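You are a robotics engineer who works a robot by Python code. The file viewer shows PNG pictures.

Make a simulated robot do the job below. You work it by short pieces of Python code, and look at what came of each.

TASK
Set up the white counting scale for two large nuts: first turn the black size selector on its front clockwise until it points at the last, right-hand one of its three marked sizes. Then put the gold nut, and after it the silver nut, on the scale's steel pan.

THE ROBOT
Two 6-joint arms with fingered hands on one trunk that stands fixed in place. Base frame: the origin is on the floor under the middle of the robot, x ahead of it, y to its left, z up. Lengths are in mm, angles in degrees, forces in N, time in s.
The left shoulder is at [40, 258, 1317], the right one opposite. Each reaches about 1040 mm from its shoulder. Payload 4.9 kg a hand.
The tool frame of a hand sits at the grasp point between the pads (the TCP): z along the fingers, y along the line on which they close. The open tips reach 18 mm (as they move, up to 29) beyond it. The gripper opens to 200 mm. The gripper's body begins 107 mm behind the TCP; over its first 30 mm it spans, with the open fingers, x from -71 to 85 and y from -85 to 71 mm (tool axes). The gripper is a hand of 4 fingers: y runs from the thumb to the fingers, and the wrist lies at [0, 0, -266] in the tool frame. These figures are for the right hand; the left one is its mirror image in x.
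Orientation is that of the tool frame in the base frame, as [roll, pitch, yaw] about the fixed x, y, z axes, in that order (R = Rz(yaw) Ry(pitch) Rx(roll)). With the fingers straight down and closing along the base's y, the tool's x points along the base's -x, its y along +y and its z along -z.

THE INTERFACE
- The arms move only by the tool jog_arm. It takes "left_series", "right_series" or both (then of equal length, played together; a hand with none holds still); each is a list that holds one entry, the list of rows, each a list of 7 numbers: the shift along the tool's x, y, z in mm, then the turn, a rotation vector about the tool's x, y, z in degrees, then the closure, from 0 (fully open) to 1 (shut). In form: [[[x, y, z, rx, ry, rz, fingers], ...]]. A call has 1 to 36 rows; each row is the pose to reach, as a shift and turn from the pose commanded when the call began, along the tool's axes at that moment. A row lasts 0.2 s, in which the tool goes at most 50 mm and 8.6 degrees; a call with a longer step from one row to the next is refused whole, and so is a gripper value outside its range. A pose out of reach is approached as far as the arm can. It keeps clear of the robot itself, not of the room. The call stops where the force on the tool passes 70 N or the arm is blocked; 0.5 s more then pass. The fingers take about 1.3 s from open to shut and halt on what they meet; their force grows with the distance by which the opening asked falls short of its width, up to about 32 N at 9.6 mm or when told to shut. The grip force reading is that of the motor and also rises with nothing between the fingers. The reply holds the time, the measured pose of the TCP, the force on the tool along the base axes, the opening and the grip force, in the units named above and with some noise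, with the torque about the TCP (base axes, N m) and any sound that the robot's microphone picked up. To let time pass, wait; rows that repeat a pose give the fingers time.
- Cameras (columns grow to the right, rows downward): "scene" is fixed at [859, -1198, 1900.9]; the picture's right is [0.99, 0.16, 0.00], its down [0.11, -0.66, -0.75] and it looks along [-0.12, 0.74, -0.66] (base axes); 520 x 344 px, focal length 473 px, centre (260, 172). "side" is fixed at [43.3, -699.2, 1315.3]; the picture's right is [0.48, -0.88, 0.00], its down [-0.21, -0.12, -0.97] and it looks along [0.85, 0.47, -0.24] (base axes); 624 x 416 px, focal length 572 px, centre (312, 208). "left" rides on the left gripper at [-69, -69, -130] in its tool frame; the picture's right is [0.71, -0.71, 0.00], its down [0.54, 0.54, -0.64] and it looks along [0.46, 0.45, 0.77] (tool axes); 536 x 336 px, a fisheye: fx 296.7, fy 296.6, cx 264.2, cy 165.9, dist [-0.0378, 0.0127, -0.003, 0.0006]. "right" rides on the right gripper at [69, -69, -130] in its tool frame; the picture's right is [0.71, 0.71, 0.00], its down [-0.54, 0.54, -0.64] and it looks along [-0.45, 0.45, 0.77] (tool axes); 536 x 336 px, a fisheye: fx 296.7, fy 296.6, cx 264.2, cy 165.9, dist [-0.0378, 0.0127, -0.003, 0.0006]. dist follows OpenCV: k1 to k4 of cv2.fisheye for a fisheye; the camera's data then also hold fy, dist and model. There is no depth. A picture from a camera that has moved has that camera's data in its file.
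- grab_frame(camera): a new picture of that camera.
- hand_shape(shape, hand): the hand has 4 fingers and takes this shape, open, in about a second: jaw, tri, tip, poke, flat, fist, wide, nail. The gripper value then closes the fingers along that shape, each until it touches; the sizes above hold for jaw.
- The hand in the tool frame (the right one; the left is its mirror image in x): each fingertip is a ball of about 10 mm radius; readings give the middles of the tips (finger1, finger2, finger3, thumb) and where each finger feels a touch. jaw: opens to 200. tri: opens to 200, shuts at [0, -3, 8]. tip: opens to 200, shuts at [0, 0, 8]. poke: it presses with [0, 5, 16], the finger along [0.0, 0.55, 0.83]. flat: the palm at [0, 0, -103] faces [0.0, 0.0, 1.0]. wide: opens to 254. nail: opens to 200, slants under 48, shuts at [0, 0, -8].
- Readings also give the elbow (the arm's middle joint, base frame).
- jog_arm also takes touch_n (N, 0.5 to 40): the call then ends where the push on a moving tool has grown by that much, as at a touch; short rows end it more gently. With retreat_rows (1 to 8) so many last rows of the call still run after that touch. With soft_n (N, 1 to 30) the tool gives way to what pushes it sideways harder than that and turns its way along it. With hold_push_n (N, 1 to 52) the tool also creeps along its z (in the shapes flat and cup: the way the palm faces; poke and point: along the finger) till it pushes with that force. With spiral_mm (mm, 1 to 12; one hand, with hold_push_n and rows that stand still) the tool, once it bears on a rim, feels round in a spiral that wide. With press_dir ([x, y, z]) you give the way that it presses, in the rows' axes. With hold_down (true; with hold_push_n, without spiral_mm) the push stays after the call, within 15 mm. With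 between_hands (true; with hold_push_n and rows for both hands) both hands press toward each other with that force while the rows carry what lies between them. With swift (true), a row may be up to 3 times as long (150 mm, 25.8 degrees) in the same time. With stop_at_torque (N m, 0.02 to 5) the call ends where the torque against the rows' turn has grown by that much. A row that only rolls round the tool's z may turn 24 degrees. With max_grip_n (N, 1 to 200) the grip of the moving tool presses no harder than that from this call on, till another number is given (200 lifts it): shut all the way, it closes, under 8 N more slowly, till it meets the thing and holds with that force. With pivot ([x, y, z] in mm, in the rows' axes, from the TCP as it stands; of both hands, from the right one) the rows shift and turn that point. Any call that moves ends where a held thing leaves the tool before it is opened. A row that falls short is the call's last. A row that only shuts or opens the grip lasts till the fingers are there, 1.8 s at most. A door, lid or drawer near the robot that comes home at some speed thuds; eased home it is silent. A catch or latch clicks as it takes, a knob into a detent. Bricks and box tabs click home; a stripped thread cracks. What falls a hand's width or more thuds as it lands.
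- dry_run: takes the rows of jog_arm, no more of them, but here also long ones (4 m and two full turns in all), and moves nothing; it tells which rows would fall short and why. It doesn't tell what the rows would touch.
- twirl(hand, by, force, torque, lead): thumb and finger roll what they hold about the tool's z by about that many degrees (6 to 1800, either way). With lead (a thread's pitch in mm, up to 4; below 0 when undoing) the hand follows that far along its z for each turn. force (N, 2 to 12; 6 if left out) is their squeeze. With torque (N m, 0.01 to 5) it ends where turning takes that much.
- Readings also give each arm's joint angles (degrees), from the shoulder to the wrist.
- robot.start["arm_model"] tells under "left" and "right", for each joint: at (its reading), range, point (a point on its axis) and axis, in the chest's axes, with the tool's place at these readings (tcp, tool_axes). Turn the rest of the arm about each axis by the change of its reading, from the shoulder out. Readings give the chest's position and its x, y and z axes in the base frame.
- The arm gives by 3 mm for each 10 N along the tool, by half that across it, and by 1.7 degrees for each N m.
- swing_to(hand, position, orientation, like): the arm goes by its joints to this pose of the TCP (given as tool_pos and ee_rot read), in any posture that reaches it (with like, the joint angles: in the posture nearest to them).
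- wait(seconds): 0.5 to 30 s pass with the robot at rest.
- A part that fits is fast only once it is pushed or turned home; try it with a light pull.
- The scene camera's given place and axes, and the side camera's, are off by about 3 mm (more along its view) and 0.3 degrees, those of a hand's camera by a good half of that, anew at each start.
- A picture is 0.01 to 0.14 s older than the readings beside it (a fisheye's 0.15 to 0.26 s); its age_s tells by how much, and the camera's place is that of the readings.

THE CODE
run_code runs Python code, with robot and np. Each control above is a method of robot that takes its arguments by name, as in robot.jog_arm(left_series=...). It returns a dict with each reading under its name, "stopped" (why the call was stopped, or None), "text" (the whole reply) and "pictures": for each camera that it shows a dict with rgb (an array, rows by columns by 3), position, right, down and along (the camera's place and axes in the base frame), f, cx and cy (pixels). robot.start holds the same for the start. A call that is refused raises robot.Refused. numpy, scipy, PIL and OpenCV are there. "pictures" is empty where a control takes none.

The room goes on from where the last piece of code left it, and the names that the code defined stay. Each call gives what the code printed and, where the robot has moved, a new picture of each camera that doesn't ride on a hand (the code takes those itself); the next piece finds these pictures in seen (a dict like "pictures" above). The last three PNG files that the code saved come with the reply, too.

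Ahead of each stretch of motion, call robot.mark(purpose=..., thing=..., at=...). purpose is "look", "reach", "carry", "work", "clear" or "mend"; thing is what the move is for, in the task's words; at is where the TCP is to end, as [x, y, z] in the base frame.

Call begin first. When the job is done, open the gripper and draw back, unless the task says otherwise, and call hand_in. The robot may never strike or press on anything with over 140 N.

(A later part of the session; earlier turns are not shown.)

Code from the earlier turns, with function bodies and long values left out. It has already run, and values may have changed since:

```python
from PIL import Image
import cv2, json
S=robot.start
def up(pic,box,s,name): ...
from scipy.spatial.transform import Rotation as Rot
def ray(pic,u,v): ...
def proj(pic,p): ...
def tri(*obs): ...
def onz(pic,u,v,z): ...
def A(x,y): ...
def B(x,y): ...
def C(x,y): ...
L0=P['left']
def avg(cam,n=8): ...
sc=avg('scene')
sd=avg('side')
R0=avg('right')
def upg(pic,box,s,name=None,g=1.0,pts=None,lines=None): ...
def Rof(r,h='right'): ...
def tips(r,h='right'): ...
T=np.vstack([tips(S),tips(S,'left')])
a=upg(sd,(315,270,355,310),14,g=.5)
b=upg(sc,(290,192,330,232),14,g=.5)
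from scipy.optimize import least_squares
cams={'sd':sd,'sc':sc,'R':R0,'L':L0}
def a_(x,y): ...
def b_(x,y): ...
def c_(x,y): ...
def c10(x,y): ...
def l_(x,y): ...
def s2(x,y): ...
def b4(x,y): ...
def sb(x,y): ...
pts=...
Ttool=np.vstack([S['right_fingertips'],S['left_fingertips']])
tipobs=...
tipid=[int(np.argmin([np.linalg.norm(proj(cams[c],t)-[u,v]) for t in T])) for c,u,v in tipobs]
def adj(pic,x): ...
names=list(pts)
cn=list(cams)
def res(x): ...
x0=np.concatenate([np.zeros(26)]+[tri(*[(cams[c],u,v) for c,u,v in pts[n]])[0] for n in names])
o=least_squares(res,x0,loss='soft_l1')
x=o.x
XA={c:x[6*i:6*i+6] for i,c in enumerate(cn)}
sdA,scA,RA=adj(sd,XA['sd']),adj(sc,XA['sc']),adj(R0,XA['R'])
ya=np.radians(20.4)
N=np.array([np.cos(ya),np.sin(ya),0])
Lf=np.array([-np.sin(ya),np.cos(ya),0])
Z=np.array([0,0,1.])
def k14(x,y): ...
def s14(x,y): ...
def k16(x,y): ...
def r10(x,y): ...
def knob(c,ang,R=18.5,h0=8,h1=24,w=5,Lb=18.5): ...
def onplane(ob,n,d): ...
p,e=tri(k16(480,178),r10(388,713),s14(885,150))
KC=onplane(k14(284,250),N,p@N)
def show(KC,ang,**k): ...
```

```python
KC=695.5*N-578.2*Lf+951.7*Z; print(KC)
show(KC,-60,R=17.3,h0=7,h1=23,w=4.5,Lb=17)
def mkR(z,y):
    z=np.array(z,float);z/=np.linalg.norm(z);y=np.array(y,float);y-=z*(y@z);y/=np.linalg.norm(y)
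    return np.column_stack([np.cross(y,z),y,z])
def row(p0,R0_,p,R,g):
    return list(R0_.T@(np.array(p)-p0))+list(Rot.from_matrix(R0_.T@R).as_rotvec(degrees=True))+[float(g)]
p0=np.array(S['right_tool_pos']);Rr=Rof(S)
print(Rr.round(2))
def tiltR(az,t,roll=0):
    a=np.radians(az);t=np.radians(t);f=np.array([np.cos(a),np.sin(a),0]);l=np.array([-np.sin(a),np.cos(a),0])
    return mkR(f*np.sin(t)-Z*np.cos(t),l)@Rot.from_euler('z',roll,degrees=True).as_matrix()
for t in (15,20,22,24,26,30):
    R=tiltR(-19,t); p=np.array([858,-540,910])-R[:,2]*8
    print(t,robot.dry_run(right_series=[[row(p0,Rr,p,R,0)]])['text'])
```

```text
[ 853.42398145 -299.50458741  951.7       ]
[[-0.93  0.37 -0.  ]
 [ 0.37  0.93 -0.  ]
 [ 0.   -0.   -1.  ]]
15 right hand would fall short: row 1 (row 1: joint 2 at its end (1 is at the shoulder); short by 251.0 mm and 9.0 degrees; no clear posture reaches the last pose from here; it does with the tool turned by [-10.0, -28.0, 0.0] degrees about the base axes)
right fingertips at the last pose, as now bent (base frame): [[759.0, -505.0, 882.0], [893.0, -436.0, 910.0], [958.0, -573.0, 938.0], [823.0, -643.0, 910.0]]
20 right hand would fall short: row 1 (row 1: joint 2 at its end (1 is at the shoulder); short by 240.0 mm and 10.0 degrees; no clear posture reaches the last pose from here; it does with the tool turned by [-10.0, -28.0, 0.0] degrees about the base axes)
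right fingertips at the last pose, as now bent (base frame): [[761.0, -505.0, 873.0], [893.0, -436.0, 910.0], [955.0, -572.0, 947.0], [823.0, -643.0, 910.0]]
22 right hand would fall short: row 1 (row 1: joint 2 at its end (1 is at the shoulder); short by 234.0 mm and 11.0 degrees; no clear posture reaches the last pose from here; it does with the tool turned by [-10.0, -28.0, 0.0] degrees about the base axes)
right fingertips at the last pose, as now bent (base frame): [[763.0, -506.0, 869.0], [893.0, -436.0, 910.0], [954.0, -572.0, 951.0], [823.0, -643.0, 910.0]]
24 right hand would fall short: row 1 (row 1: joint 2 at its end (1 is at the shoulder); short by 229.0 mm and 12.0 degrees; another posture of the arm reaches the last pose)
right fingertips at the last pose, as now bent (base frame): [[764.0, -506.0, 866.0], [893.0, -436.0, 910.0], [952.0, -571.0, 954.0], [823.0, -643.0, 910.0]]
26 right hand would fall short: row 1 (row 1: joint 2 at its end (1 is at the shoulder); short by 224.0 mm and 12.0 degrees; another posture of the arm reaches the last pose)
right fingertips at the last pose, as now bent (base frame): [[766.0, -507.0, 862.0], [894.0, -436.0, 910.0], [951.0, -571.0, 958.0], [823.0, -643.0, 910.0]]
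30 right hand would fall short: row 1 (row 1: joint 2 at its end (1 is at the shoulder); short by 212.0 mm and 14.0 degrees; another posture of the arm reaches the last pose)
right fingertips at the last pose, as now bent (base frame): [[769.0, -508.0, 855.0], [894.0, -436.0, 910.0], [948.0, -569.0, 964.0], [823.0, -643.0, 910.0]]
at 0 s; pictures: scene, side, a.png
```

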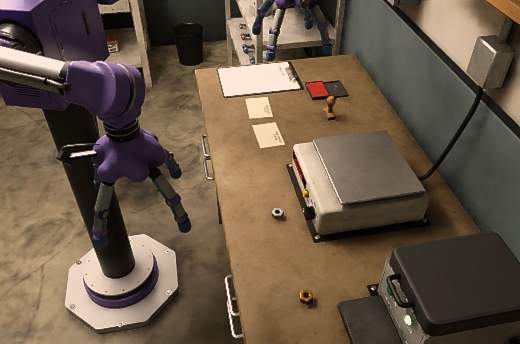

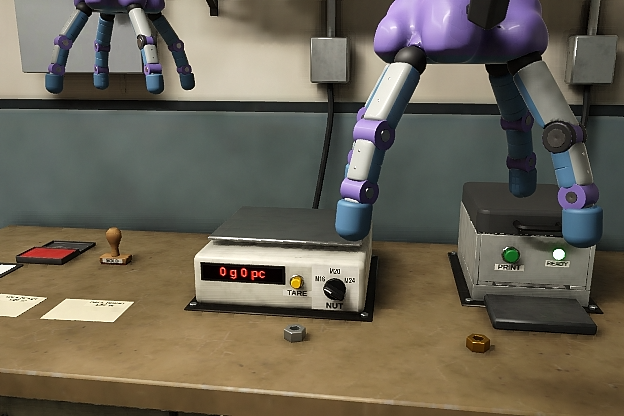

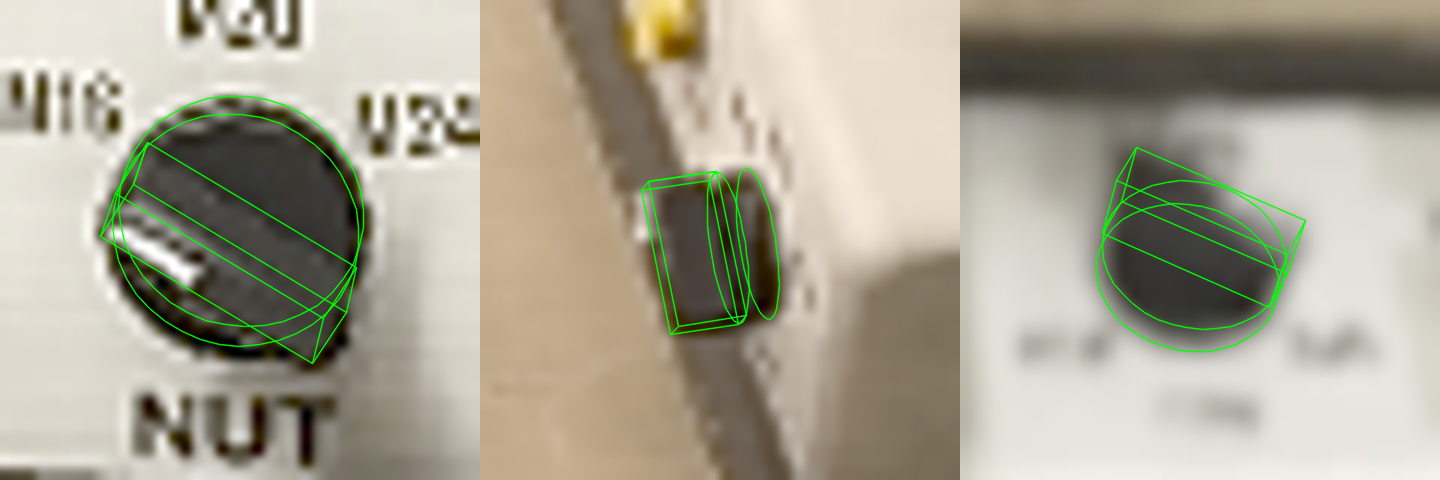

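```python
AM=S['arm_model']; CH=np.array([0,0,1317.])
JI=[0,1,3,4,5,6]
def fk(q,h='right',full=False):
    m=AM[h]; Rm=np.eye(3); t=np.zeros(3); ps=[]
    for i in JI:
        a=np.array(m['axis'][i]);a=a/np.linalg.norm(a);p=np.array(m['point'][i])
        ps.append(Rm@p+t+CH)
        Ri=Rot.from_rotvec(a*np.radians(q[i]-m['at'][i])).as_matrix()
        t=t+Rm@(p-Ri@p); Rm=Rm@Ri
    out=(Rm@np.array(m['tcp'])+t+CH, Rm@np.array(m['tool_axes']).T)
    return out+(ps,) if full else out
def ik(p,R,q0,h='right',lim=True):
    rg=np.array(AM[h]['range'])[JI]
    def f(x):
        q=np.zeros(7);q[JI]=x;pp,RR=fk(q,h)
        return np.concatenate([pp-p,200*Rot.from_matrix(RR@R.T).as_rotvec()])
    x0=np.array(q0,float)[JI]
    if lim: o=least_squares(f,np.clip(x0,rg[:,0]+.01,rg[:,1]-.01),bounds=(rg[:,0],rg[:,1]),max_nfev=60)
    else: o=least_squares(f,x0,max_nfev=60)
    q=np.zeros(7);q[JI]=o.x;return q,np.linalg.norm(o.fun)
def allik(p,R,h='right',n=30):
    rg=np.array(AM[h]['range']);rs=np.random.RandomState(0);out=[]
    for i in range(n):
        q,e=ik(p,R,rg[:,0]+rs.rand(7)*(rg[:,1]-rg[:,0]),h)
        if e<.5 and not any(np.abs(q-u).max()<2 for u in out): out.append(q)
    return out
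print(fk(S['right_joint angles']))
R=tiltR(-19,26); p=np.array([858,-540,910])-R[:,2]*8
for q in allik(p,R): print('gold',q.round(),fk(q,full=True)[2][2].round())
for t in (0,10,45,60,80):
  R=tiltR(20.4,t); p=KC-N*16
  for q in allik(p,R): print('knob',t,q.round(),fk(q,full=True)[2][2].round())
for q in allik(p0,Rr): print('start',q.round(),fk(q,full=True)[2][2].round())
```

```text
(array([ 506.85331033, -576.78291594, 1211.21853755]), array([[-9.29569668e-01,  3.68620691e-01, -4.55639085e-06],
       [ 3.68620687e-01,  9.29569660e-01, -1.12089887e-04],
       [-1.03873166e-04, -1.54804935e-04, -1.00000002e+00]]))
gold [ 61.  19.   0.  29.  30. -78. -66.] [ 364. -381. 1175.]
knob 10 [ 68.   5.   0.  27. 153. 104.  33.] [ 397. -290. 1209.]
knob 10 [  68.    5.    0.   27.   39. -104.  -82.] [ 397. -290. 1209.]
knob 45 [ 35.  13.   0.  74.  52. -80. -92.] [ 277. -339. 1039.]
knob 60 [  27.   15.    0.   78. -155.   59.   44.] [ 232. -355. 1010.]
knob 60 [  27.   15.    0.   78.   56.  -59. -104.] [ 232. -355. 1010.]
knob 80 [  20.   16.    0.   75. -116.   34.   23.] [ 196. -359.  992.]
knob 80 [  20.   16.    0.   75.   81.  -34. -140.] [ 196. -359.  992.]
start [-10. 127.   0.  91. -82.  95.  84.] [ 112. -556. 1533.]
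start [-10. 127.   0.  91. 155. -95. -39.] [ 112. -556. 1533.]
at 0 s; pictures: none, as the robot has not moved
```

```python
q0=np.array(S['right_joint angles'])
for roll in (90,-90):
    print(roll,tiltR(20.4,50,roll).round(2)[:,1])
RK=tiltR(20.4,48,90)
if RK[2,1]<0: RK=tiltR(20.4,48,-90)
print(RK.round(2))
G=np.array([858,-540,914.7]); SV=np.array([753.2,-279,914.8])
def NL(n,l,z): return n*N+l*Lf+z*Z
poses={'knob':(KC-N*19,RK),'drag90':(G+[0,0,7],tiltR(-10,30,90)),'drag-90':(G+[0,0,7],tiltR(-10,30,-90)),'drag0':(G+[0,0,7],tiltR(-10,30,0)),'drag180':(G+[0,0,7],tiltR(-10,30,180)),
'pick0':(G-N*60,tiltR(5,25,0)),'pick180':(G-N*60,tiltR(5,25,180)),
'place0':(NL(800,-430,1028),tiltR(10,27,0)),'place180':(NL(800,-430,1028),tiltR(10,27,180)),
'sil90':(SV,tiltR(20,0,90)),'sil-90':(SV,tiltR(20,0,-90))}
for k,(p,R) in poses.items():
    for q in allik(p,R,n=14): print(k,q.round())
```

```text
90 [0.6  0.22 0.77]
-90 [-0.6  -0.22 -0.77]
[[-0.35  0.63  0.7 ]
 [ 0.94  0.23  0.26]
 [-0.    0.74 -0.67]]
knob [ 33.  13.   0.  76.  53. -77.  -3.]
drag90 [ 56.  21.   0.  37.  37. -77.  14.]
drag-90 [  56.   21.    0.   37.   37.  -77. -166.]
drag0 [ 56.  21.   0.  37.  37. -77. -76.]
drag180 [ 56.  21.   0.  37.  37. -77. 104.]
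pick0 [ 51.  27.   0.  44.  54. -89. -89.]
pick180 [ 51.  27.   0.  44.  54. -89.  91.]
place0 [ 66.  -9.   0.  37. 150.  92.  60.]
place0 [ 66.  -9.   0.  37.  25. -92. -65.]
place180 [ 66.  -9.   0.  37.  25. -92. 115.]
place180 [  66.   -9.    0.   37.  150.   92. -120.]
sil90 [ 53.   2.   0.  50. 134. 130. 112.]
sil90 [  53.    2.    0.   50.   48. -130.   26.]
sil-90 [  53.    2.    0.   50.   48. -130. -154.]
sil-90 [ 53.   2.   0.  50. 134. 130. -68.]
at 0 s; pictures: none, as the robot has not moved
```

```python
def preview(qa,qb,n=11):
    pa,pb=fk(qa)[0],fk(qb)[0];u=(pb-pa)/np.linalg.norm(pb-pa)
    for s in np.linspace(0,1,n):
        q=qa+(qb-qa)*s;p,R,ps=fk(q,full=True)
        d=p-pa;print(round(s,1),p.round(),'N',round(p@N),'z',R[:,2].round(2),'dev',round(np.linalg.norm(d-u*(d@u))),'el',ps[2].round(),'wr',ps[4].round())
pre=NL(600,-565,1040)
qb,e=ik(pre,RK,[33,13,0,76,53,-77,-3]);print(pre,qb.round(),e)
preview(q0,qb)
```

```text
[ 759.31240043 -320.42109567 1040.        ] [ 27.  22.   0.  97.  64. -92.  13.] 8.768138573916959e-13
0.0 [ 507. -577. 1211.] N 274 z [-0. -0. -1.] dev 0 el [ 112. -556. 1532.] wr [ 507. -577. 1477.]
0.1 [ 571. -535. 1202.] N 349 z [ 0.31  0.29 -0.91] dev 29 el [  91. -592. 1478.] wr [ 488. -611. 1443.]
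0.2 [ 636. -507. 1232.] N 419 z [ 0.6   0.48 -0.64] dev 90 el [  78. -617. 1418.] wr [ 476. -633. 1403.]
0.3 [ 688. -510. 1282.] N 467 z [ 0.81  0.5  -0.29] dev 161 el [  72. -630. 1353.] wr [ 471. -642. 1360.]
0.4 [ 722. -546. 1321.] N 487 z [0.94 0.35 0.01] dev 218 el [  75. -630. 1286.] wr [ 473. -638. 1318.]
0.5 [ 743. -598. 1323.] N 488 z [0.98 0.09 0.17] dev 247 el [  87. -617. 1222.] wr [ 482. -621. 1279.]
0.6 [ 757. -635. 1279.] N 488 z [ 0.98 -0.16  0.12] dev 249 el [ 107. -593. 1163.] wr [ 497. -592. 1246.]
0.7 [ 770. -628. 1202.] N 502 z [ 0.96 -0.28 -0.08] dev 230 el [ 132. -557. 1111.] wr [ 516. -553. 1222.]
0.8 [ 779. -566. 1120.] N 533 z [ 0.91 -0.23 -0.33] dev 187 el [ 162. -511. 1069.] wr [ 536. -505. 1209.]
0.9 [ 778. -456. 1061.] N 571 z [ 0.83 -0.02 -0.55] dev 110 el [ 195. -457. 1040.] wr [ 557. -450. 1207.]
1.0 [ 759. -320. 1040.] N 600 z [ 0.7   0.26 -0.67] dev 0 el [ 226. -396. 1022.] wr [ 574. -389. 1218.]
at 0 s; pictures: none, as the robot has not moved
```

```python
pre=NL(565,-560,1060)
qb,e=ik(pre,RK,[33,13,0,76,53,-77,-3]);print(pre,qb.round(),e)
robot.mark(purpose='reach',thing='black size selector',at=[float(v) for v in pre])
r=robot.hand_shape(shape='poke',hand='right'); print(r['text'])
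eul=lambda R:[float(v) for v in Rot.from_matrix(R).as_euler('xyz',degrees=True)]
try:
    r=robot.swing_to(hand='right',position=[float(v) for v in pre],orientation=eul(RK),like=[float(v) for v in qb]); print(r['text'])
except robot.Refused as ex: print('refused',ex)
R1=avg('right',4); upg(R1,(0,0,536,336),2,'a.png')
```

```text
[ 724.76467056 -327.93470738 1060.        ] [ 24.  27.   0. 104.  69. -95.  18.] 1.0835970987270903e-12
time_s: 1.6
left_tool_pos: [738.0, 30.3, 1292.7]
left_ee_rot: [180.0, 0.1, 158.3]
left_ft_force: [0.2, 0.4, -0.6]
left_wrist_torque: [0.01, -0.01, 0.02]
left_gripper_width: 199.9
left_gripper_force: 0.1
left_shape: jaw
left_fingertips: [[-109.9, -0.4, 8.3], [0.1, 110.1, 8.1], [109.8, -0.2, 7.5], [0.7, -110.8, 7.7]]
left_joint angles: [99.3, -17.3, 0.0, 18.0, 73.5, -159.8, 157.2]
left_elbow: [388.6, 147.6, 1409.1]
right_tool_pos: [506.7, -576.6, 1211.7]
right_ee_rot: [-179.9, 0.0, 158.2]
right_ft_force: [0.1, -0.2, 0.1]
right_wrist_torque: [0.0, 0.04, 0.0]
right_gripper_width: 0.0
right_gripper_force: 0.2
right_shape: poke
right_fingertips: [[32.6, -0.3, -34.9], [-0.2, 31.2, -38.9], [-32.4, 0.0, -37.4], [0.5, 2.7, 6.7]]
right_joint angles: [-10.2, 127.0, 0.0, 91.0, -81.7, 94.8, 83.9]
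right_elbow: [114.8, -554.7, 1532.5]
chest position: [0.3, 0.2, 1317.0]
chest axes: [[1.0, 0.0, 0.0], [0.0, 1.0, 0.0], [0.0, 0.0, 1.0]]
refused it found no way there; nothing moved
at 2 s; pictures: scene, side, a.png
```

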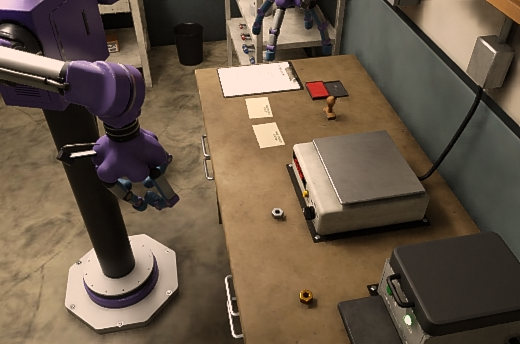

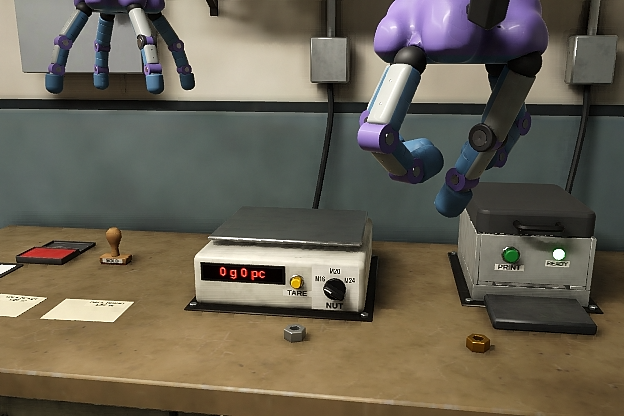

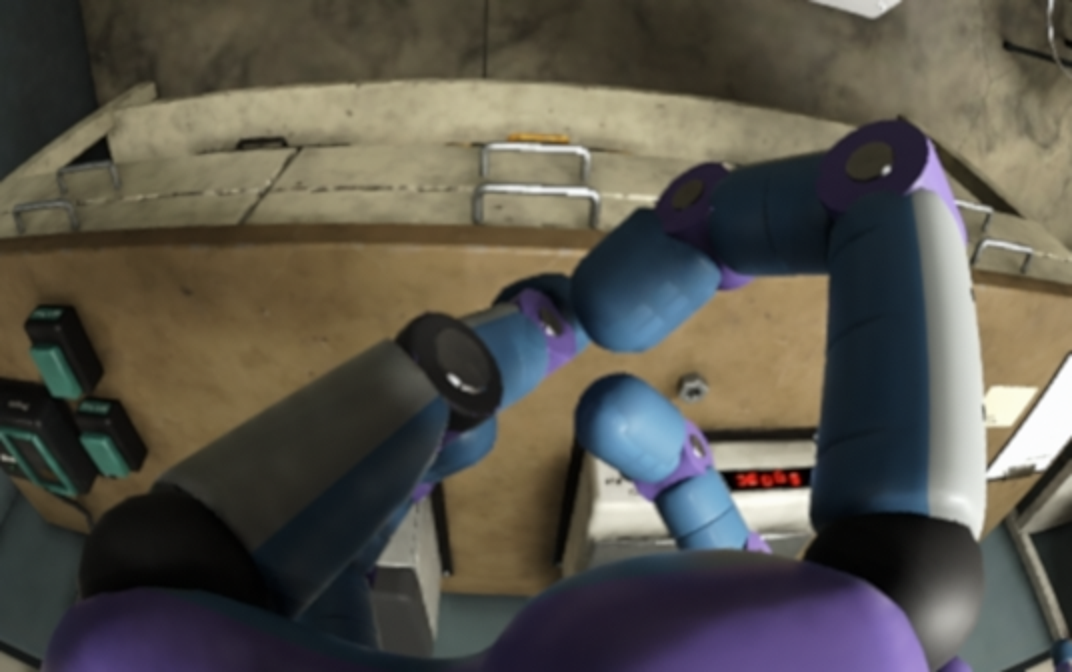

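```python
def devs(qa,qb,n=15):
    ps=np.array([fk(qa+(qb-qa)*s)[0] for s in np.linspace(0,1,n)])
    u=ps[-1]-ps[0];Ln=np.linalg.norm(u);u/=Ln;d=ps-ps[0]
    t=np.clip(d@u,0,Ln)
    return np.linalg.norm(d-np.outer(t,u),axis=1).max(),min(ps[0,2],ps[-1,2])-ps[:,2].min(),np.linalg.norm(np.diff(ps,axis=0),axis=1).sum()
out=[]
for n in (500,560,620):
  for l in (-560,-640,-720,-800):
    for z in (1060,1130,1200):
      for az,t in ((20,48),(20,70),(0,60),(-10,75)):
        p=NL(n,l,z);R=tiltR(az,t,90);q,e=ik(p,R,qb)
        if e<.5:
            d,s,Ln=devs(q0,q);out.append((round(Ln+np.linalg.norm(p-(KC-N*30))),round(d),round(s),n,l,z,az,t,q.round()))
for o in sorted([o for o in out if o[1]<190],key=lambda o:o[0])[:20]: print(o)
```

```text
(631, 99, 0, 560, -560, 1060, -10, 75, array([  6.,   7.,   0., 115.,   5., -56.,  30.]))
(638, 111, 0, 620, -560, 1060, -10, 75, array([ 14.,   1.,   0., 106.,   1., -53.,  27.]))
(649, 97, 0, 500, -560, 1060, -10, 75, array([ -3.,  16.,   0., 124.,   7., -57.,  39.]))
(650, 119, 0, 560, -640, 1060, -10, 75, array([  9.,  22.,   0., 109.,  13., -52.,  36.]))
(652, 113, 0, 500, -640, 1060, -10, 75, array([ -1.,  34.,   0., 117.,  14., -52.,  49.]))
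(669, 133, 0, 620, -640, 1060, -10, 75, array([ 18.,  14.,   0.,  99.,  10., -50.,  29.]))
(701, 131, 0, 500, -720, 1060, -10, 75, array([  2.,  45.,   0., 108.,  19., -43.,  50.]))
(705, 112, 0, 560, -560, 1130, -10, 75, array([ 12.,   8.,   0., 120.,  11., -68.,  32.]))
(709, 138, 0, 500, -560, 1060, 20, 70, array([ -5.,  53.,   0., 117.,  61., -36.,  13.]))
(714, 119, 0, 500, -640, 1130, -10, 75, array([  4.,  40.,   0., 122.,  23., -62.,  53.]))
(717, 107, 0, 500, -560, 1130, -10, 75, array([  4.,  19.,   0., 129.,  16., -70.,  42.]))
(718, 124, 0, 620, -560, 1130, -10, 75, array([ 19.,   1.,   0., 110.,   6., -64.,  27.]))
(722, 130, 0, 560, -640, 1130, -10, 75, array([ 14.,  24.,   0., 113.,  20., -63.,  39.]))
(724, 140, 0, 560, -720, 1060, -10, 75, array([ 13.,  31.,   0., 100.,  21., -45.,  35.]))
(734, 132, 0, 500, -560, 1130, 20, 70, array([ -1.,  64.,   0., 121.,  62., -38.,  24.]))
(746, 145, 0, 620, -640, 1130, -10, 75, array([ 22.,  15.,   0., 103.,  16., -61.,  31.]))
(753, 134, 0, 500, -720, 1130, -10, 75, array([  5.,  51.,   0., 112.,  27., -51.,  54.]))
(755, 162, 0, 500, -560, 1060, 0, 60, array([  5.,  31.,   0., 124.,  40., -77.,  40.]))
(761, 159, 0, 620, -720, 1060, -10, 75, array([ 22.,  23.,   0.,  90.,  18., -44.,  27.]))
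(764, 162, 0, 560, -560, 1060, 20, 70, array([  8.,  35.,   0., 109.,  63., -51.,   3.]))
at 2 s; pictures: none, as the robot has not moved
```

```python
for n,l,z,az,t in [(575,-560,1030,20,58),(575,-560,1030,12,60),(575,-560,1030,10,65),(575,-560,1030,5,62)]:
    p=NL(n,l,z);R=tiltR(az,t,90);q,e=ik(p,R,qb);print(az,t,np.round(devs(q0,q)),q.round())
    if devs(q0,q)[0]<180: break
preview(q0,q)
robot.mark(purpose='reach',thing='black size selector',at=[float(v) for v in p])
try:
    r=robot.swing_to(hand='right',position=[float(v) for v in p],orientation=eul(R),like=[float(v) for v in q]); print(r['text'])
except robot.Refused as ex: print('refused',ex)
R1=avg('right',4); upg(R1,(0,0,536,336),2,'a.png',lines=knob(KC,-60,R=17.3,h0=7,h1=23,w=4.5,Lb=17))
```

```text
20 58 [204.   0. 724.] [ 15.  28.   0. 105.  63. -72.   8.]
12 60 [182.   0. 663.] [ 13.  24.   0. 108.  50. -70.  16.]
10 65 [160.   0. 613.] [ 10.  23.   0. 109.  44. -61.  15.]
0.0 [ 507. -577. 1211.] N 274 z [-0. -0. -1.] dev 0 el [ 112. -556. 1532.] wr [ 507. -577. 1477.]
0.1 [ 553. -529. 1179.] N 334 z [ 0.23  0.28 -0.93] dev 4 el [  96. -592. 1478.] wr [ 492. -603. 1427.]
0.2 [ 602. -483. 1179.] N 396 z [ 0.46  0.5  -0.73] dev 35 el [  84. -616. 1417.] wr [ 481. -617. 1375.]
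0.3 [ 647. -457. 1202.] N 447 z [ 0.65  0.6  -0.45] dev 82 el [  75. -629. 1353.] wr [ 473. -617. 1323.]
0.4 [ 684. -455. 1229.] N 483 z [ 0.81  0.57 -0.17] dev 125 el [  72. -630. 1286.] wr [ 470. -606. 1274.]
0.5 [ 712. -474. 1242.] N 502 z [0.91 0.41 0.04] dev 153 el [  73. -619. 1221.] wr [ 470. -583. 1230.]
0.6 [ 731. -497. 1227.] N 512 z [0.97 0.2  0.13] dev 160 el [  78. -596. 1159.] wr [ 473. -551. 1194.]
0.7 [ 744. -505. 1185.] N 521 z [1.   0.02 0.07] dev 149 el [  88. -561. 1102.] wr [ 479. -511. 1166.]
0.8 [ 749. -481. 1126.] N 535 z [ 0.99 -0.06 -0.08] dev 121 el [ 101. -517. 1053.] wr [ 485. -466. 1148.]
0.9 [ 747. -419. 1068.] N 554 z [ 0.96 -0.01 -0.27] dev 73 el [ 116. -465. 1014.] wr [ 492. -417. 1140.]
1.0 [ 734. -324. 1030.] N 575 z [ 0.89  0.16 -0.42] dev 0 el [ 132. -405.  985.] wr [ 497. -366. 1142.]
refused it found no way there; nothing moved
at 2 s; pictures: scene, side, a.png
```

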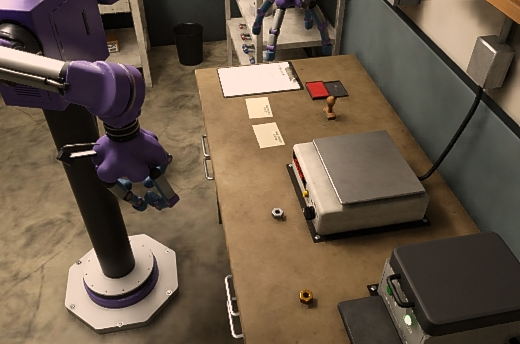

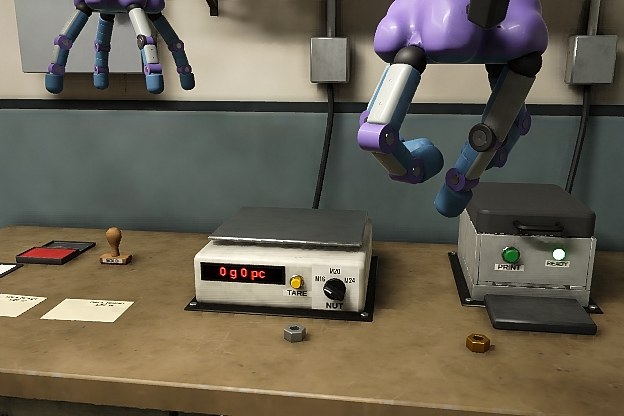

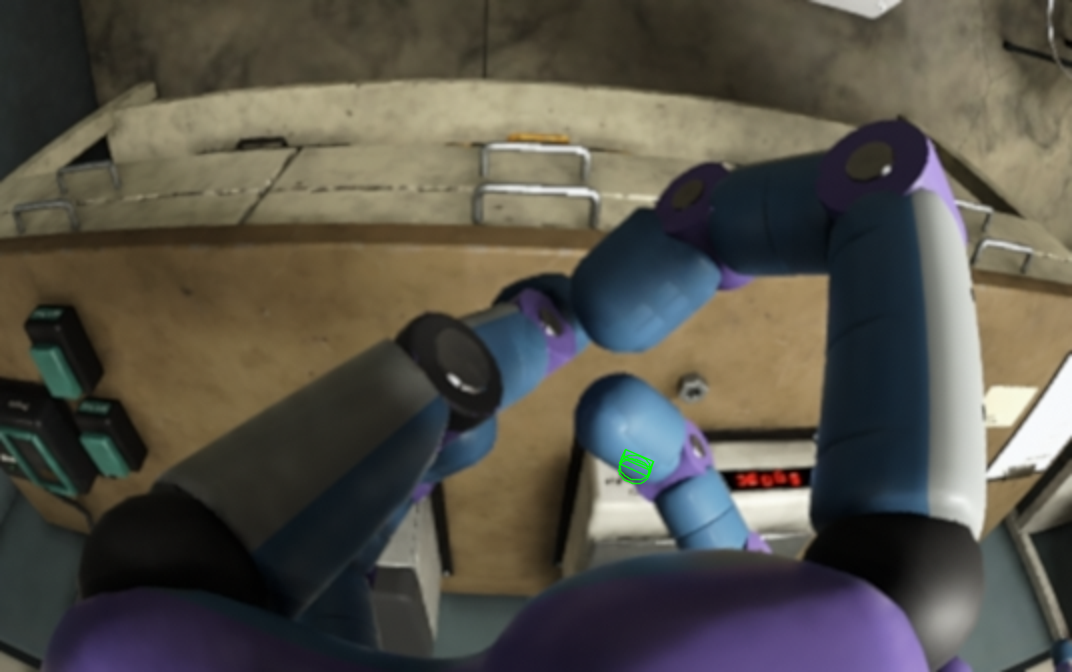

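```python
r=robot.grab_frame(camera='side'); 
def cur(r): return np.array(r['right_tool_pos']),Rof(r)
print(r.keys())
p0,Rr=np.array(S['right_tool_pos']),Rof(S)
for n,l,z,az,t,ro in [(575,-560,1030,10,65,90),(565,-560,1060,20,48,90),(676,-560,950,20,55,90),(560,-560,1060,-10,75,90),(560,-560,1100,20,55,0),(450,-640,1150,20,50,90),(450,-640,1150,0,50,0)]:
    p=NL(n,l,z);R=tiltR(az,t,ro)
    print((n,l,z,az,t,ro),robot.dry_run(right_series=[[row(p0,Rr,p,R,0)]])['text'].split('\n')[0])
```

```text
dict_keys(['stopped', 'text', 'taken', 'pictures'])
(575, -560, 1030, 10, 65, 90) right hand would fall short: row 1 (row 1: joint 6 at its end (1 is at the shoulder); short by 104.0 mm and 24.0 degrees; another posture of the arm reaches the last pose)
(565, -560, 1060, 20, 48, 90) right hand would fall short: row 1 (row 1: joint 2 at its end (1 is at the shoulder); short by 38.0 mm and 7.0 degrees; another posture of the arm reaches the last pose)
(676, -560, 950, 20, 55, 90) right hand would fall short: row 1 (row 1: joint 2 at its end (1 is at the shoulder); short by 183.0 mm and 26.0 degrees; another posture of the arm reaches the last pose)
(560, -560, 1060, -10, 75, 90) right hand would fall short: row 1 (row 1: joint 6 at its end (1 is at the shoulder); short by 165.0 mm and 48.0 degrees; another posture of the arm reaches the last pose)
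(560, -560, 1100, 20, 55, 0) right hand would fall short: row 1 (row 1: the arm can't take that pose from this posture; short by 59.0 mm and 12.0 degrees; another posture of the arm reaches the last pose)
(450, -640, 1150, 20, 50, 90) every row is in reach
(450, -640, 1150, 0, 50, 0) every row is in reach
at 2 s; pictures: scene, side
```

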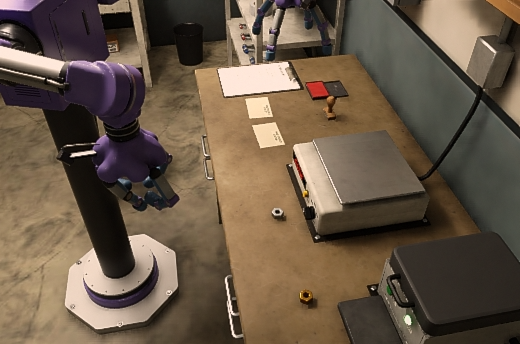

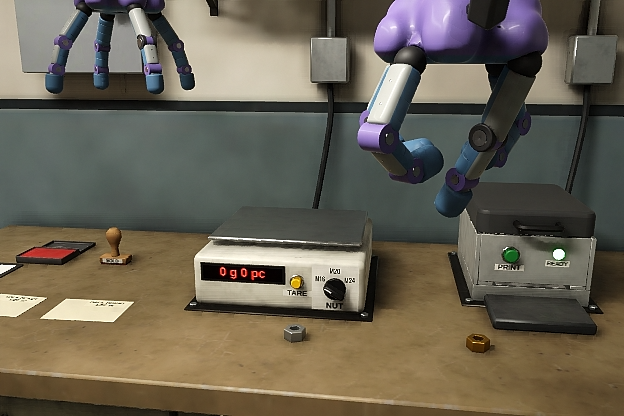

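```python
for n,l,z,az,t in [(540,-570,1075,5,72),(520,-580,1100,0,75),(500,-600,1130,0,78),(480,-620,1160,-10,80),(450,-650,1180,-10,85)]:
    p=NL(n,l,z);R=tiltR(az,t,90);q,e=ik(p,R,qb);print((n,l,z,az,t),np.round(devs(q0,q)),q.round())
    robot.mark(purpose='reach',thing='black size selector',at=[float(v) for v in p])
    try:
        r=robot.swing_to(hand='right',position=[float(v) for v in p],orientation=eul(R),like=[float(v) for v in q]); print(r['text']);break
    except robot.Refused as ex: print('refused',ex)
R1=avg('right',4); upg(R1,(0,0,536,336),2,'a.png',lines=knob(KC,-60,R=17.3,h0=7,h1=23,w=4.5,Lb=17))
```

```text
(540, -570, 1075, 5, 72) [125.   0. 507.] [  4.  30.   0. 118.  35. -54.  27.]
refused it found no way there; nothing moved
(520, -580, 1100, 0, 75) [110.   0. 464.] [  2.  33.   0. 122.  27. -54.  38.]
time_s: 9.2
left_tool_pos: [738.0, 30.3, 1292.7]
left_ee_rot: [180.0, 0.1, 158.3]
left_ft_force: [0.0, 0.1, -0.6]
left_wrist_torque: [-0.02, 0.04, -0.03]
left_gripper_width: 199.9
left_gripper_force: 0.0
left_shape: jaw
left_fingertips: [[-109.9, -0.4, 8.3], [0.1, 110.1, 8.1], [109.8, -0.2, 7.5], [0.7, -110.8, 7.7]]
left_joint angles: [99.3, -17.3, 0.0, 18.1, 73.6, -159.9, 157.3]
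left_elbow: [388.6, 147.6, 1409.1]
right_tool_pos: [689.3, -361.8, 1100.0]
right_ee_rot: [105.0, 0.1, 90.3]
right_ft_force: [-0.4, 0.4, -1.3]
right_wrist_torque: [0.0, -0.01, 0.0]
right_gripper_width: 0.0
right_gripper_force: 0.1
right_shape: poke
right_fingertips: [[34.3, 0.1, -40.2], [-0.5, 34.1, -39.0], [-33.9, 0.5, -38.6], [-0.2, -0.3, 7.7]]
right_joint angles: [-42.9, 146.5, 0.0, 121.8, 143.5, 66.6, -38.5]
right_elbow: [279.8, -464.7, 1522.9]
chest position: [0.3, 0.1, 1317.0]
chest axes: [[1.0, 0.0, 0.0], [0.0, 1.0, 0.0001], [0.0, -0.0001, 1.0]]
at 9 s; pictures: scene, side, a.png
```

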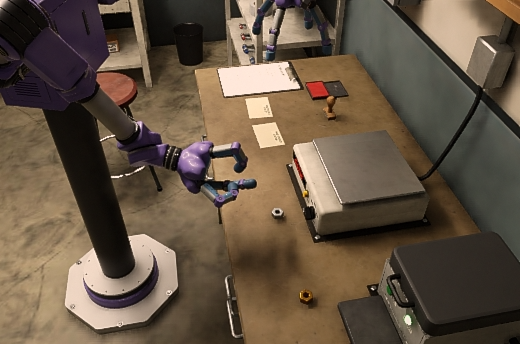

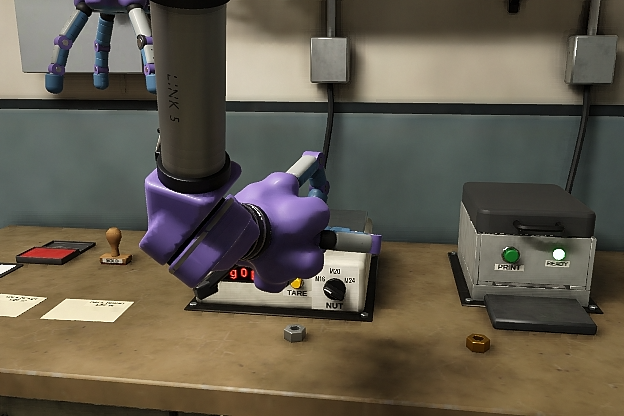

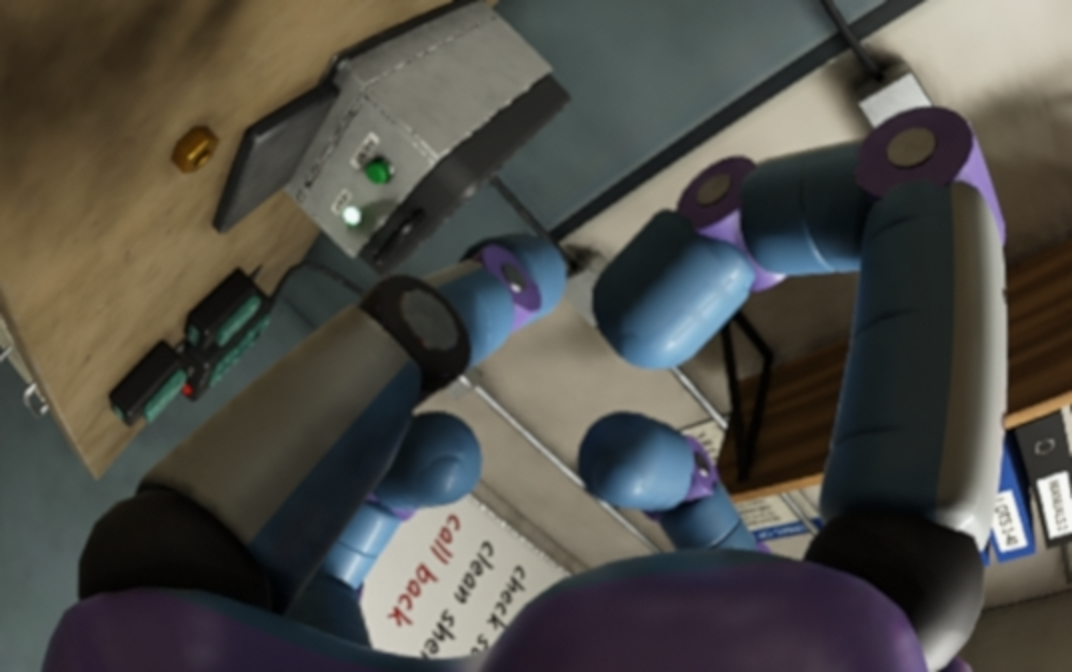

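```python
q1=np.array(r['right_joint angles']); print('executed, if straight in joints:',np.round(devs(q0,q1)))
print(fk(q1)[0],r['right_tool_pos'])
out=[]
for n in (560,600,640):
  for l in (-560,-640,-720):
    for z in (1000,1040,1080):
      for az,t in ((20,55),(20,40),(0,60),(0,40),(-15,60),(-15,40)):
        p=NL(n,l,z);R=tiltR(az,t,90);q,e=ik(p,R,qb)
        if e<.5:
            d,s,Ln=devs(q1,q);el=fk(q,full=True)[2][2]
            out.append((round(Ln+np.linalg.norm(p-(KC-N*30))),round(d),round(s),round(el[2]-z),n,l,z,az,t,q.round()))
for o in sorted([o for o in out if o[1]<195],key=lambda o:o[0])[:12]: print(o)
print()
for o in sorted([o for o in out if o[3]>10],key=lambda o:o[1])[:12]: print(o)
```

```text
executed, if straight in joints: [288.   0. 799.]
[ 689.58812172 -362.14933277 1100.67988107] [689.3, -361.8, 1100.0]
(347, 54, 0, -66, 560, -560, 1040, 0, 60, array([ 12.,  17.,   0., 114.,  34., -76.,  29.]))
(351, 47, 0, -33, 560, -560, 1000, 0, 60, array([  9.,  16.,   0., 111.,  31., -70.,  26.]))
(361, 63, 4, -96, 560, -560, 1080, 0, 60, array([ 15.,  18.,   0., 115.,  37., -83.,  32.]))
(363, 58, 0, -24, 560, -560, 1040, 20, 55, array([ 16.,  30.,   0., 107.,  65., -78.,  12.]))
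(365, 56, 5, -78, 560, -560, 1040, -15, 60, array([ 13.,   3.,   0., 113.,  11., -81.,  37.]))
(368, 50, 2, -44, 560, -560, 1000, -15, 60, array([ 10.,   3.,   0., 111.,   8., -74.,  36.]))
(368, 64, 0, -52, 560, -560, 1080, 20, 55, array([ 19.,  32.,   0., 108.,  68., -83.,  17.]))
(377, 57, 0, 5, 560, -560, 1000, 20, 55, array([ 13.,  29.,   0., 105.,  63., -73.,   8.]))
(377, 60, 0, -63, 600, -560, 1040, 0, 60, array([ 17.,  12.,   0., 107.,  31., -75.,  25.]))
(382, 63, 13, -110, 560, -560, 1080, -15, 60, array([ 17.,   3.,   0., 115.,  14., -88.,  38.]))
(385, 60, 0, -30, 600, -560, 1000, 0, 60, array([ 14.,  11.,   0., 104.,  28., -69.,  22.]))
(387, 64, 5, -93, 600, -560, 1080, 0, 60, array([ 21.,  12.,   0., 109.,  33., -82.,  28.]))

(413, 64, 0, 14, 560, -560, 1000, 20, 40, array([  24.,   23.,    0.,  100.,   66., -101.,   18.]))
(478, 89, 2, 13, 560, -640, 1000, -15, 40, array([  27.,   16.,    0.,   96.,   38., -102.,   46.]))
(474, 95, 0, 24, 560, -640, 1000, 0, 40, array([ 26.,  23.,   0.,  95.,  53., -97.,  32.]))
(479, 98, 0, 22, 600, -560, 1000, 20, 40, array([  29.,   17.,    0.,   93.,   61., -100.,   15.]))
(485, 118, 0, 38, 560, -640, 1000, 20, 55, array([ 17.,  36.,   0.,  94.,  72., -68.,  -1.]))
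(546, 126, 9, 23, 640, -560, 1000, 0, 40, array([ 33.,   6.,   0.,  89.,  36., -98.,  30.]))
(511, 127, 0, 19, 560, -640, 1040, 20, 40, array([  31.,   31.,    0.,   91.,   74., -100.,   14.]))
(527, 132, 0, 47, 560, -640, 1000, 20, 40, array([ 28.,  30.,   0.,  89.,  71., -95.,  10.]))
(580, 135, 0, 32, 560, -720, 1000, 0, 60, array([ 17.,  35.,   0.,  92.,  49., -57.,  17.]))
(620, 136, 0, 16, 560, -720, 1040, -15, 40, array([  35.,   25.,    0.,   88.,   46., -100.,   43.]))
(558, 136, 5, 26, 600, -640, 1000, -15, 40, array([ 32.,  12.,   0.,  89.,  33., -98.,  43.]))
(552, 141, 0, 33, 600, -640, 1000, 0, 40, array([ 32.,  18.,   0.,  88.,  47., -96.,  28.]))
at 9 s; pictures: none, as the robot has not moved
```

```python
r_up=r
for n,l,z,az,t in [(575,-560,1000,20,46),(560,-560,1000,20,40),(600,-560,1000,20,35)]:
    p=NL(n,l,z);R=tiltR(az,t,90);q,e=ik(p,R,qb);print((n,l,z,az,t),np.round(devs(q1,q)),q.round(),fk(q,full=True)[2][2].round(),[u.round() for u in allik(p,R,n=15)])
    robot.mark(purpose='reach',thing='black size selector',at=[float(v) for v in p])
    try:
        r=robot.swing_to(hand='right',position=[float(v) for v in p],orientation=eul(R),like=[float(v) for v in q]); print(r['text']);break
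    except robot.Refused as ex: print('refused',ex)
R2=avg('right',4); upg(R2,(0,0,536,336),2,'a.png',lines=knob(KC,-60,R=17.3,h0=7,h1=23,w=4.5,Lb=17))
```

```text
(575, -560, 1000, 20, 46) [ 69.   0. 308.] [ 21.  23.   0. 100.  63. -90.  13.] [ 196. -403. 1009.] [array([ 21.,  23.,   0., 100.,  63., -90.,  13.])]
time_s: 16.7
left_tool_pos: [738.0, 30.4, 1292.7]
left_ee_rot: [180.0, 0.1, 158.3]
left_ft_force: [0.9, 1.3, 0.2]
left_wrist_torque: [0.01, -0.02, 0.0]
left_gripper_width: 199.9
left_gripper_force: 0.1
left_shape: jaw
left_fingertips: [[-109.9, -0.4, 8.3], [0.1, 110.1, 8.1], [109.8, -0.2, 7.5], [0.7, -110.8, 7.7]]
left_joint angles: [99.3, -17.3, 0.0, 18.1, 73.6, -159.9, 157.3]
left_elbow: [388.6, 147.6, 1409.1]
right_tool_pos: [734.7, -325.1, 999.5]
right_ee_rot: [133.8, -0.1, 109.8]
right_ft_force: [-0.2, -0.4, -0.2]
right_wrist_torque: [0.02, -0.02, 0.04]
right_gripper_width: 0.0
right_gripper_force: 0.1
right_shape: poke
right_fingertips: [[34.3, 0.1, -40.2], [-0.5, 34.1, -39.0], [-33.9, 0.5, -38.6], [-0.2, -0.3, 7.7]]
right_joint angles: [21.4, 22.9, 0.0, 99.8, 63.0, -90.1, 13.0]
right_elbow: [197.8, -404.5, 1012.1]
chest position: [0.4, 0.2, 1317.0]
chest axes: [[1.0, 0.0, -0.0001], [0.0, 1.0, 0.0], [0.0001, 0.0, 1.0]]
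at 17 s; pictures: scene, side, a.png
```

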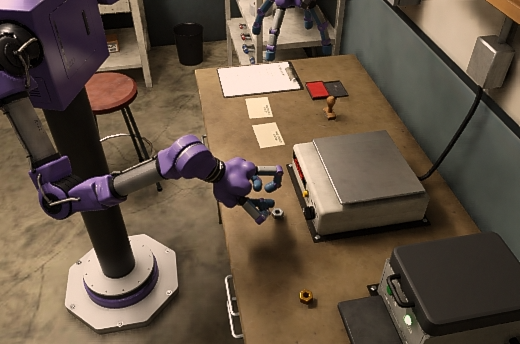

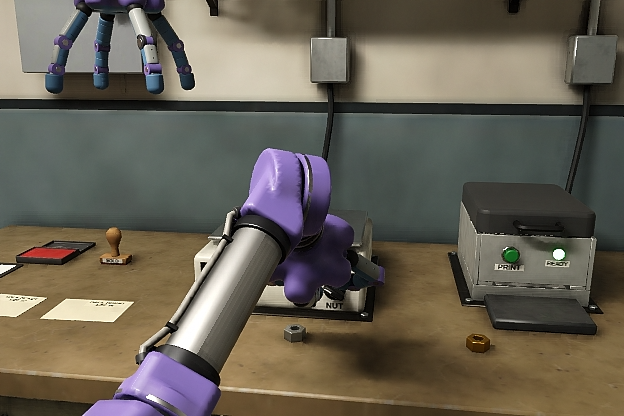

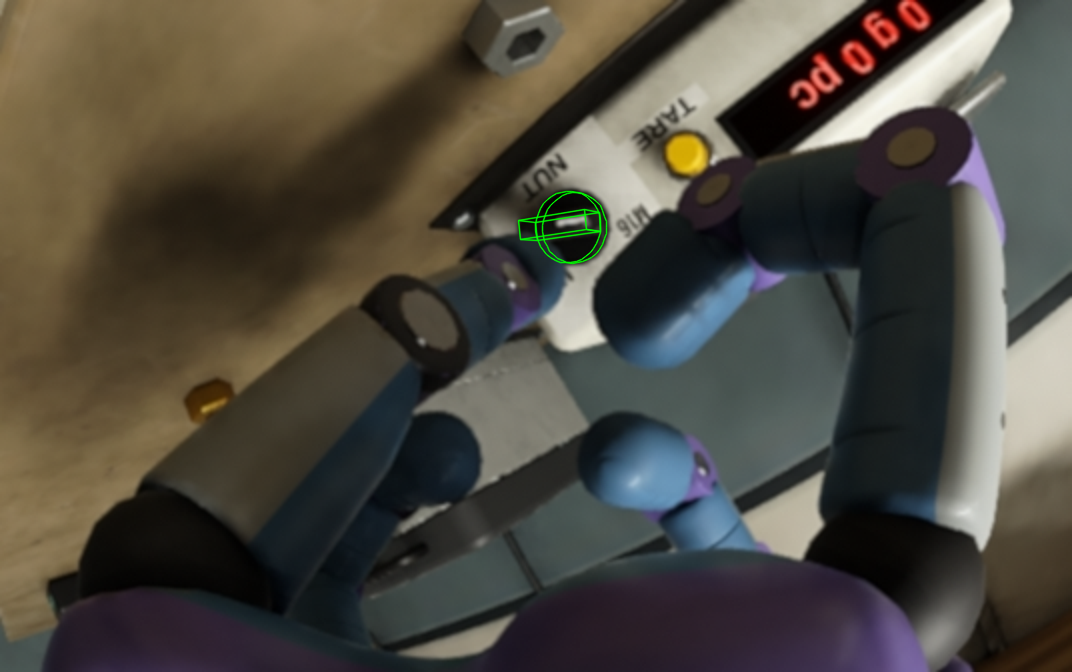

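```python
def adjH(pic):  # hand-camera mount correction, carried in the camera's own axes
    B0=np.column_stack([R0['right'],R0['down'],R0['along']]);B1=np.column_stack([pic['right'],pic['down'],pic['along']])
    M=B1@B0.T; return adj(pic,np.concatenate([M@XA['R'][:3],M@XA['R'][3:]]))
R2A=adjH(R2);R1A=adjH(R1)
ls=knob(KC,-60,R=17.3,h0=7,h1=23,w=4.5,Lb=17)
Image.fromarray(np.hstack([upg(R2A,(245,75,325,155),8,g=.45),upg(R2A,(245,75,325,155),8,g=.45,lines=ls)])).save('a.png')
def hexl(c,ang,af=30,h=16):
    r_=af/np.sqrt(3);t=np.radians(ang+30+60*np.arange(7))
    top=[c+r_*np.array([np.cos(a),np.sin(a),0]) for a in t]
    return [top,[q-Z*h for q in top]]+[[q,q-Z*h] for q in top]
def around(pic,c,w,s,**k):
    u,v=proj(pic,c).round().astype(int);return upg(pic,(u-w,v-w,u+w,v+w),s,**k)
def nutshow(c,ang,views,name,**k):
    L_=hexl(c,ang,**k)
    Image.fromarray(np.vstack([np.hstack([around(p,c-Z*8,w,360//(2*w),g=.7,lines=l) for p,w in views]) for l in (None,L_)])).save(name)
nutshow(SV,0,[(sdA,15),(scA,10),(RA,12),(R2A,30)],'b.png')
nutshow(G,-5,[(sdA,15),(scA,10),(RA,12),(R1A,18)],'c.png')
```

```text
at 17 s; pictures: a.png, b.png, c.png
```

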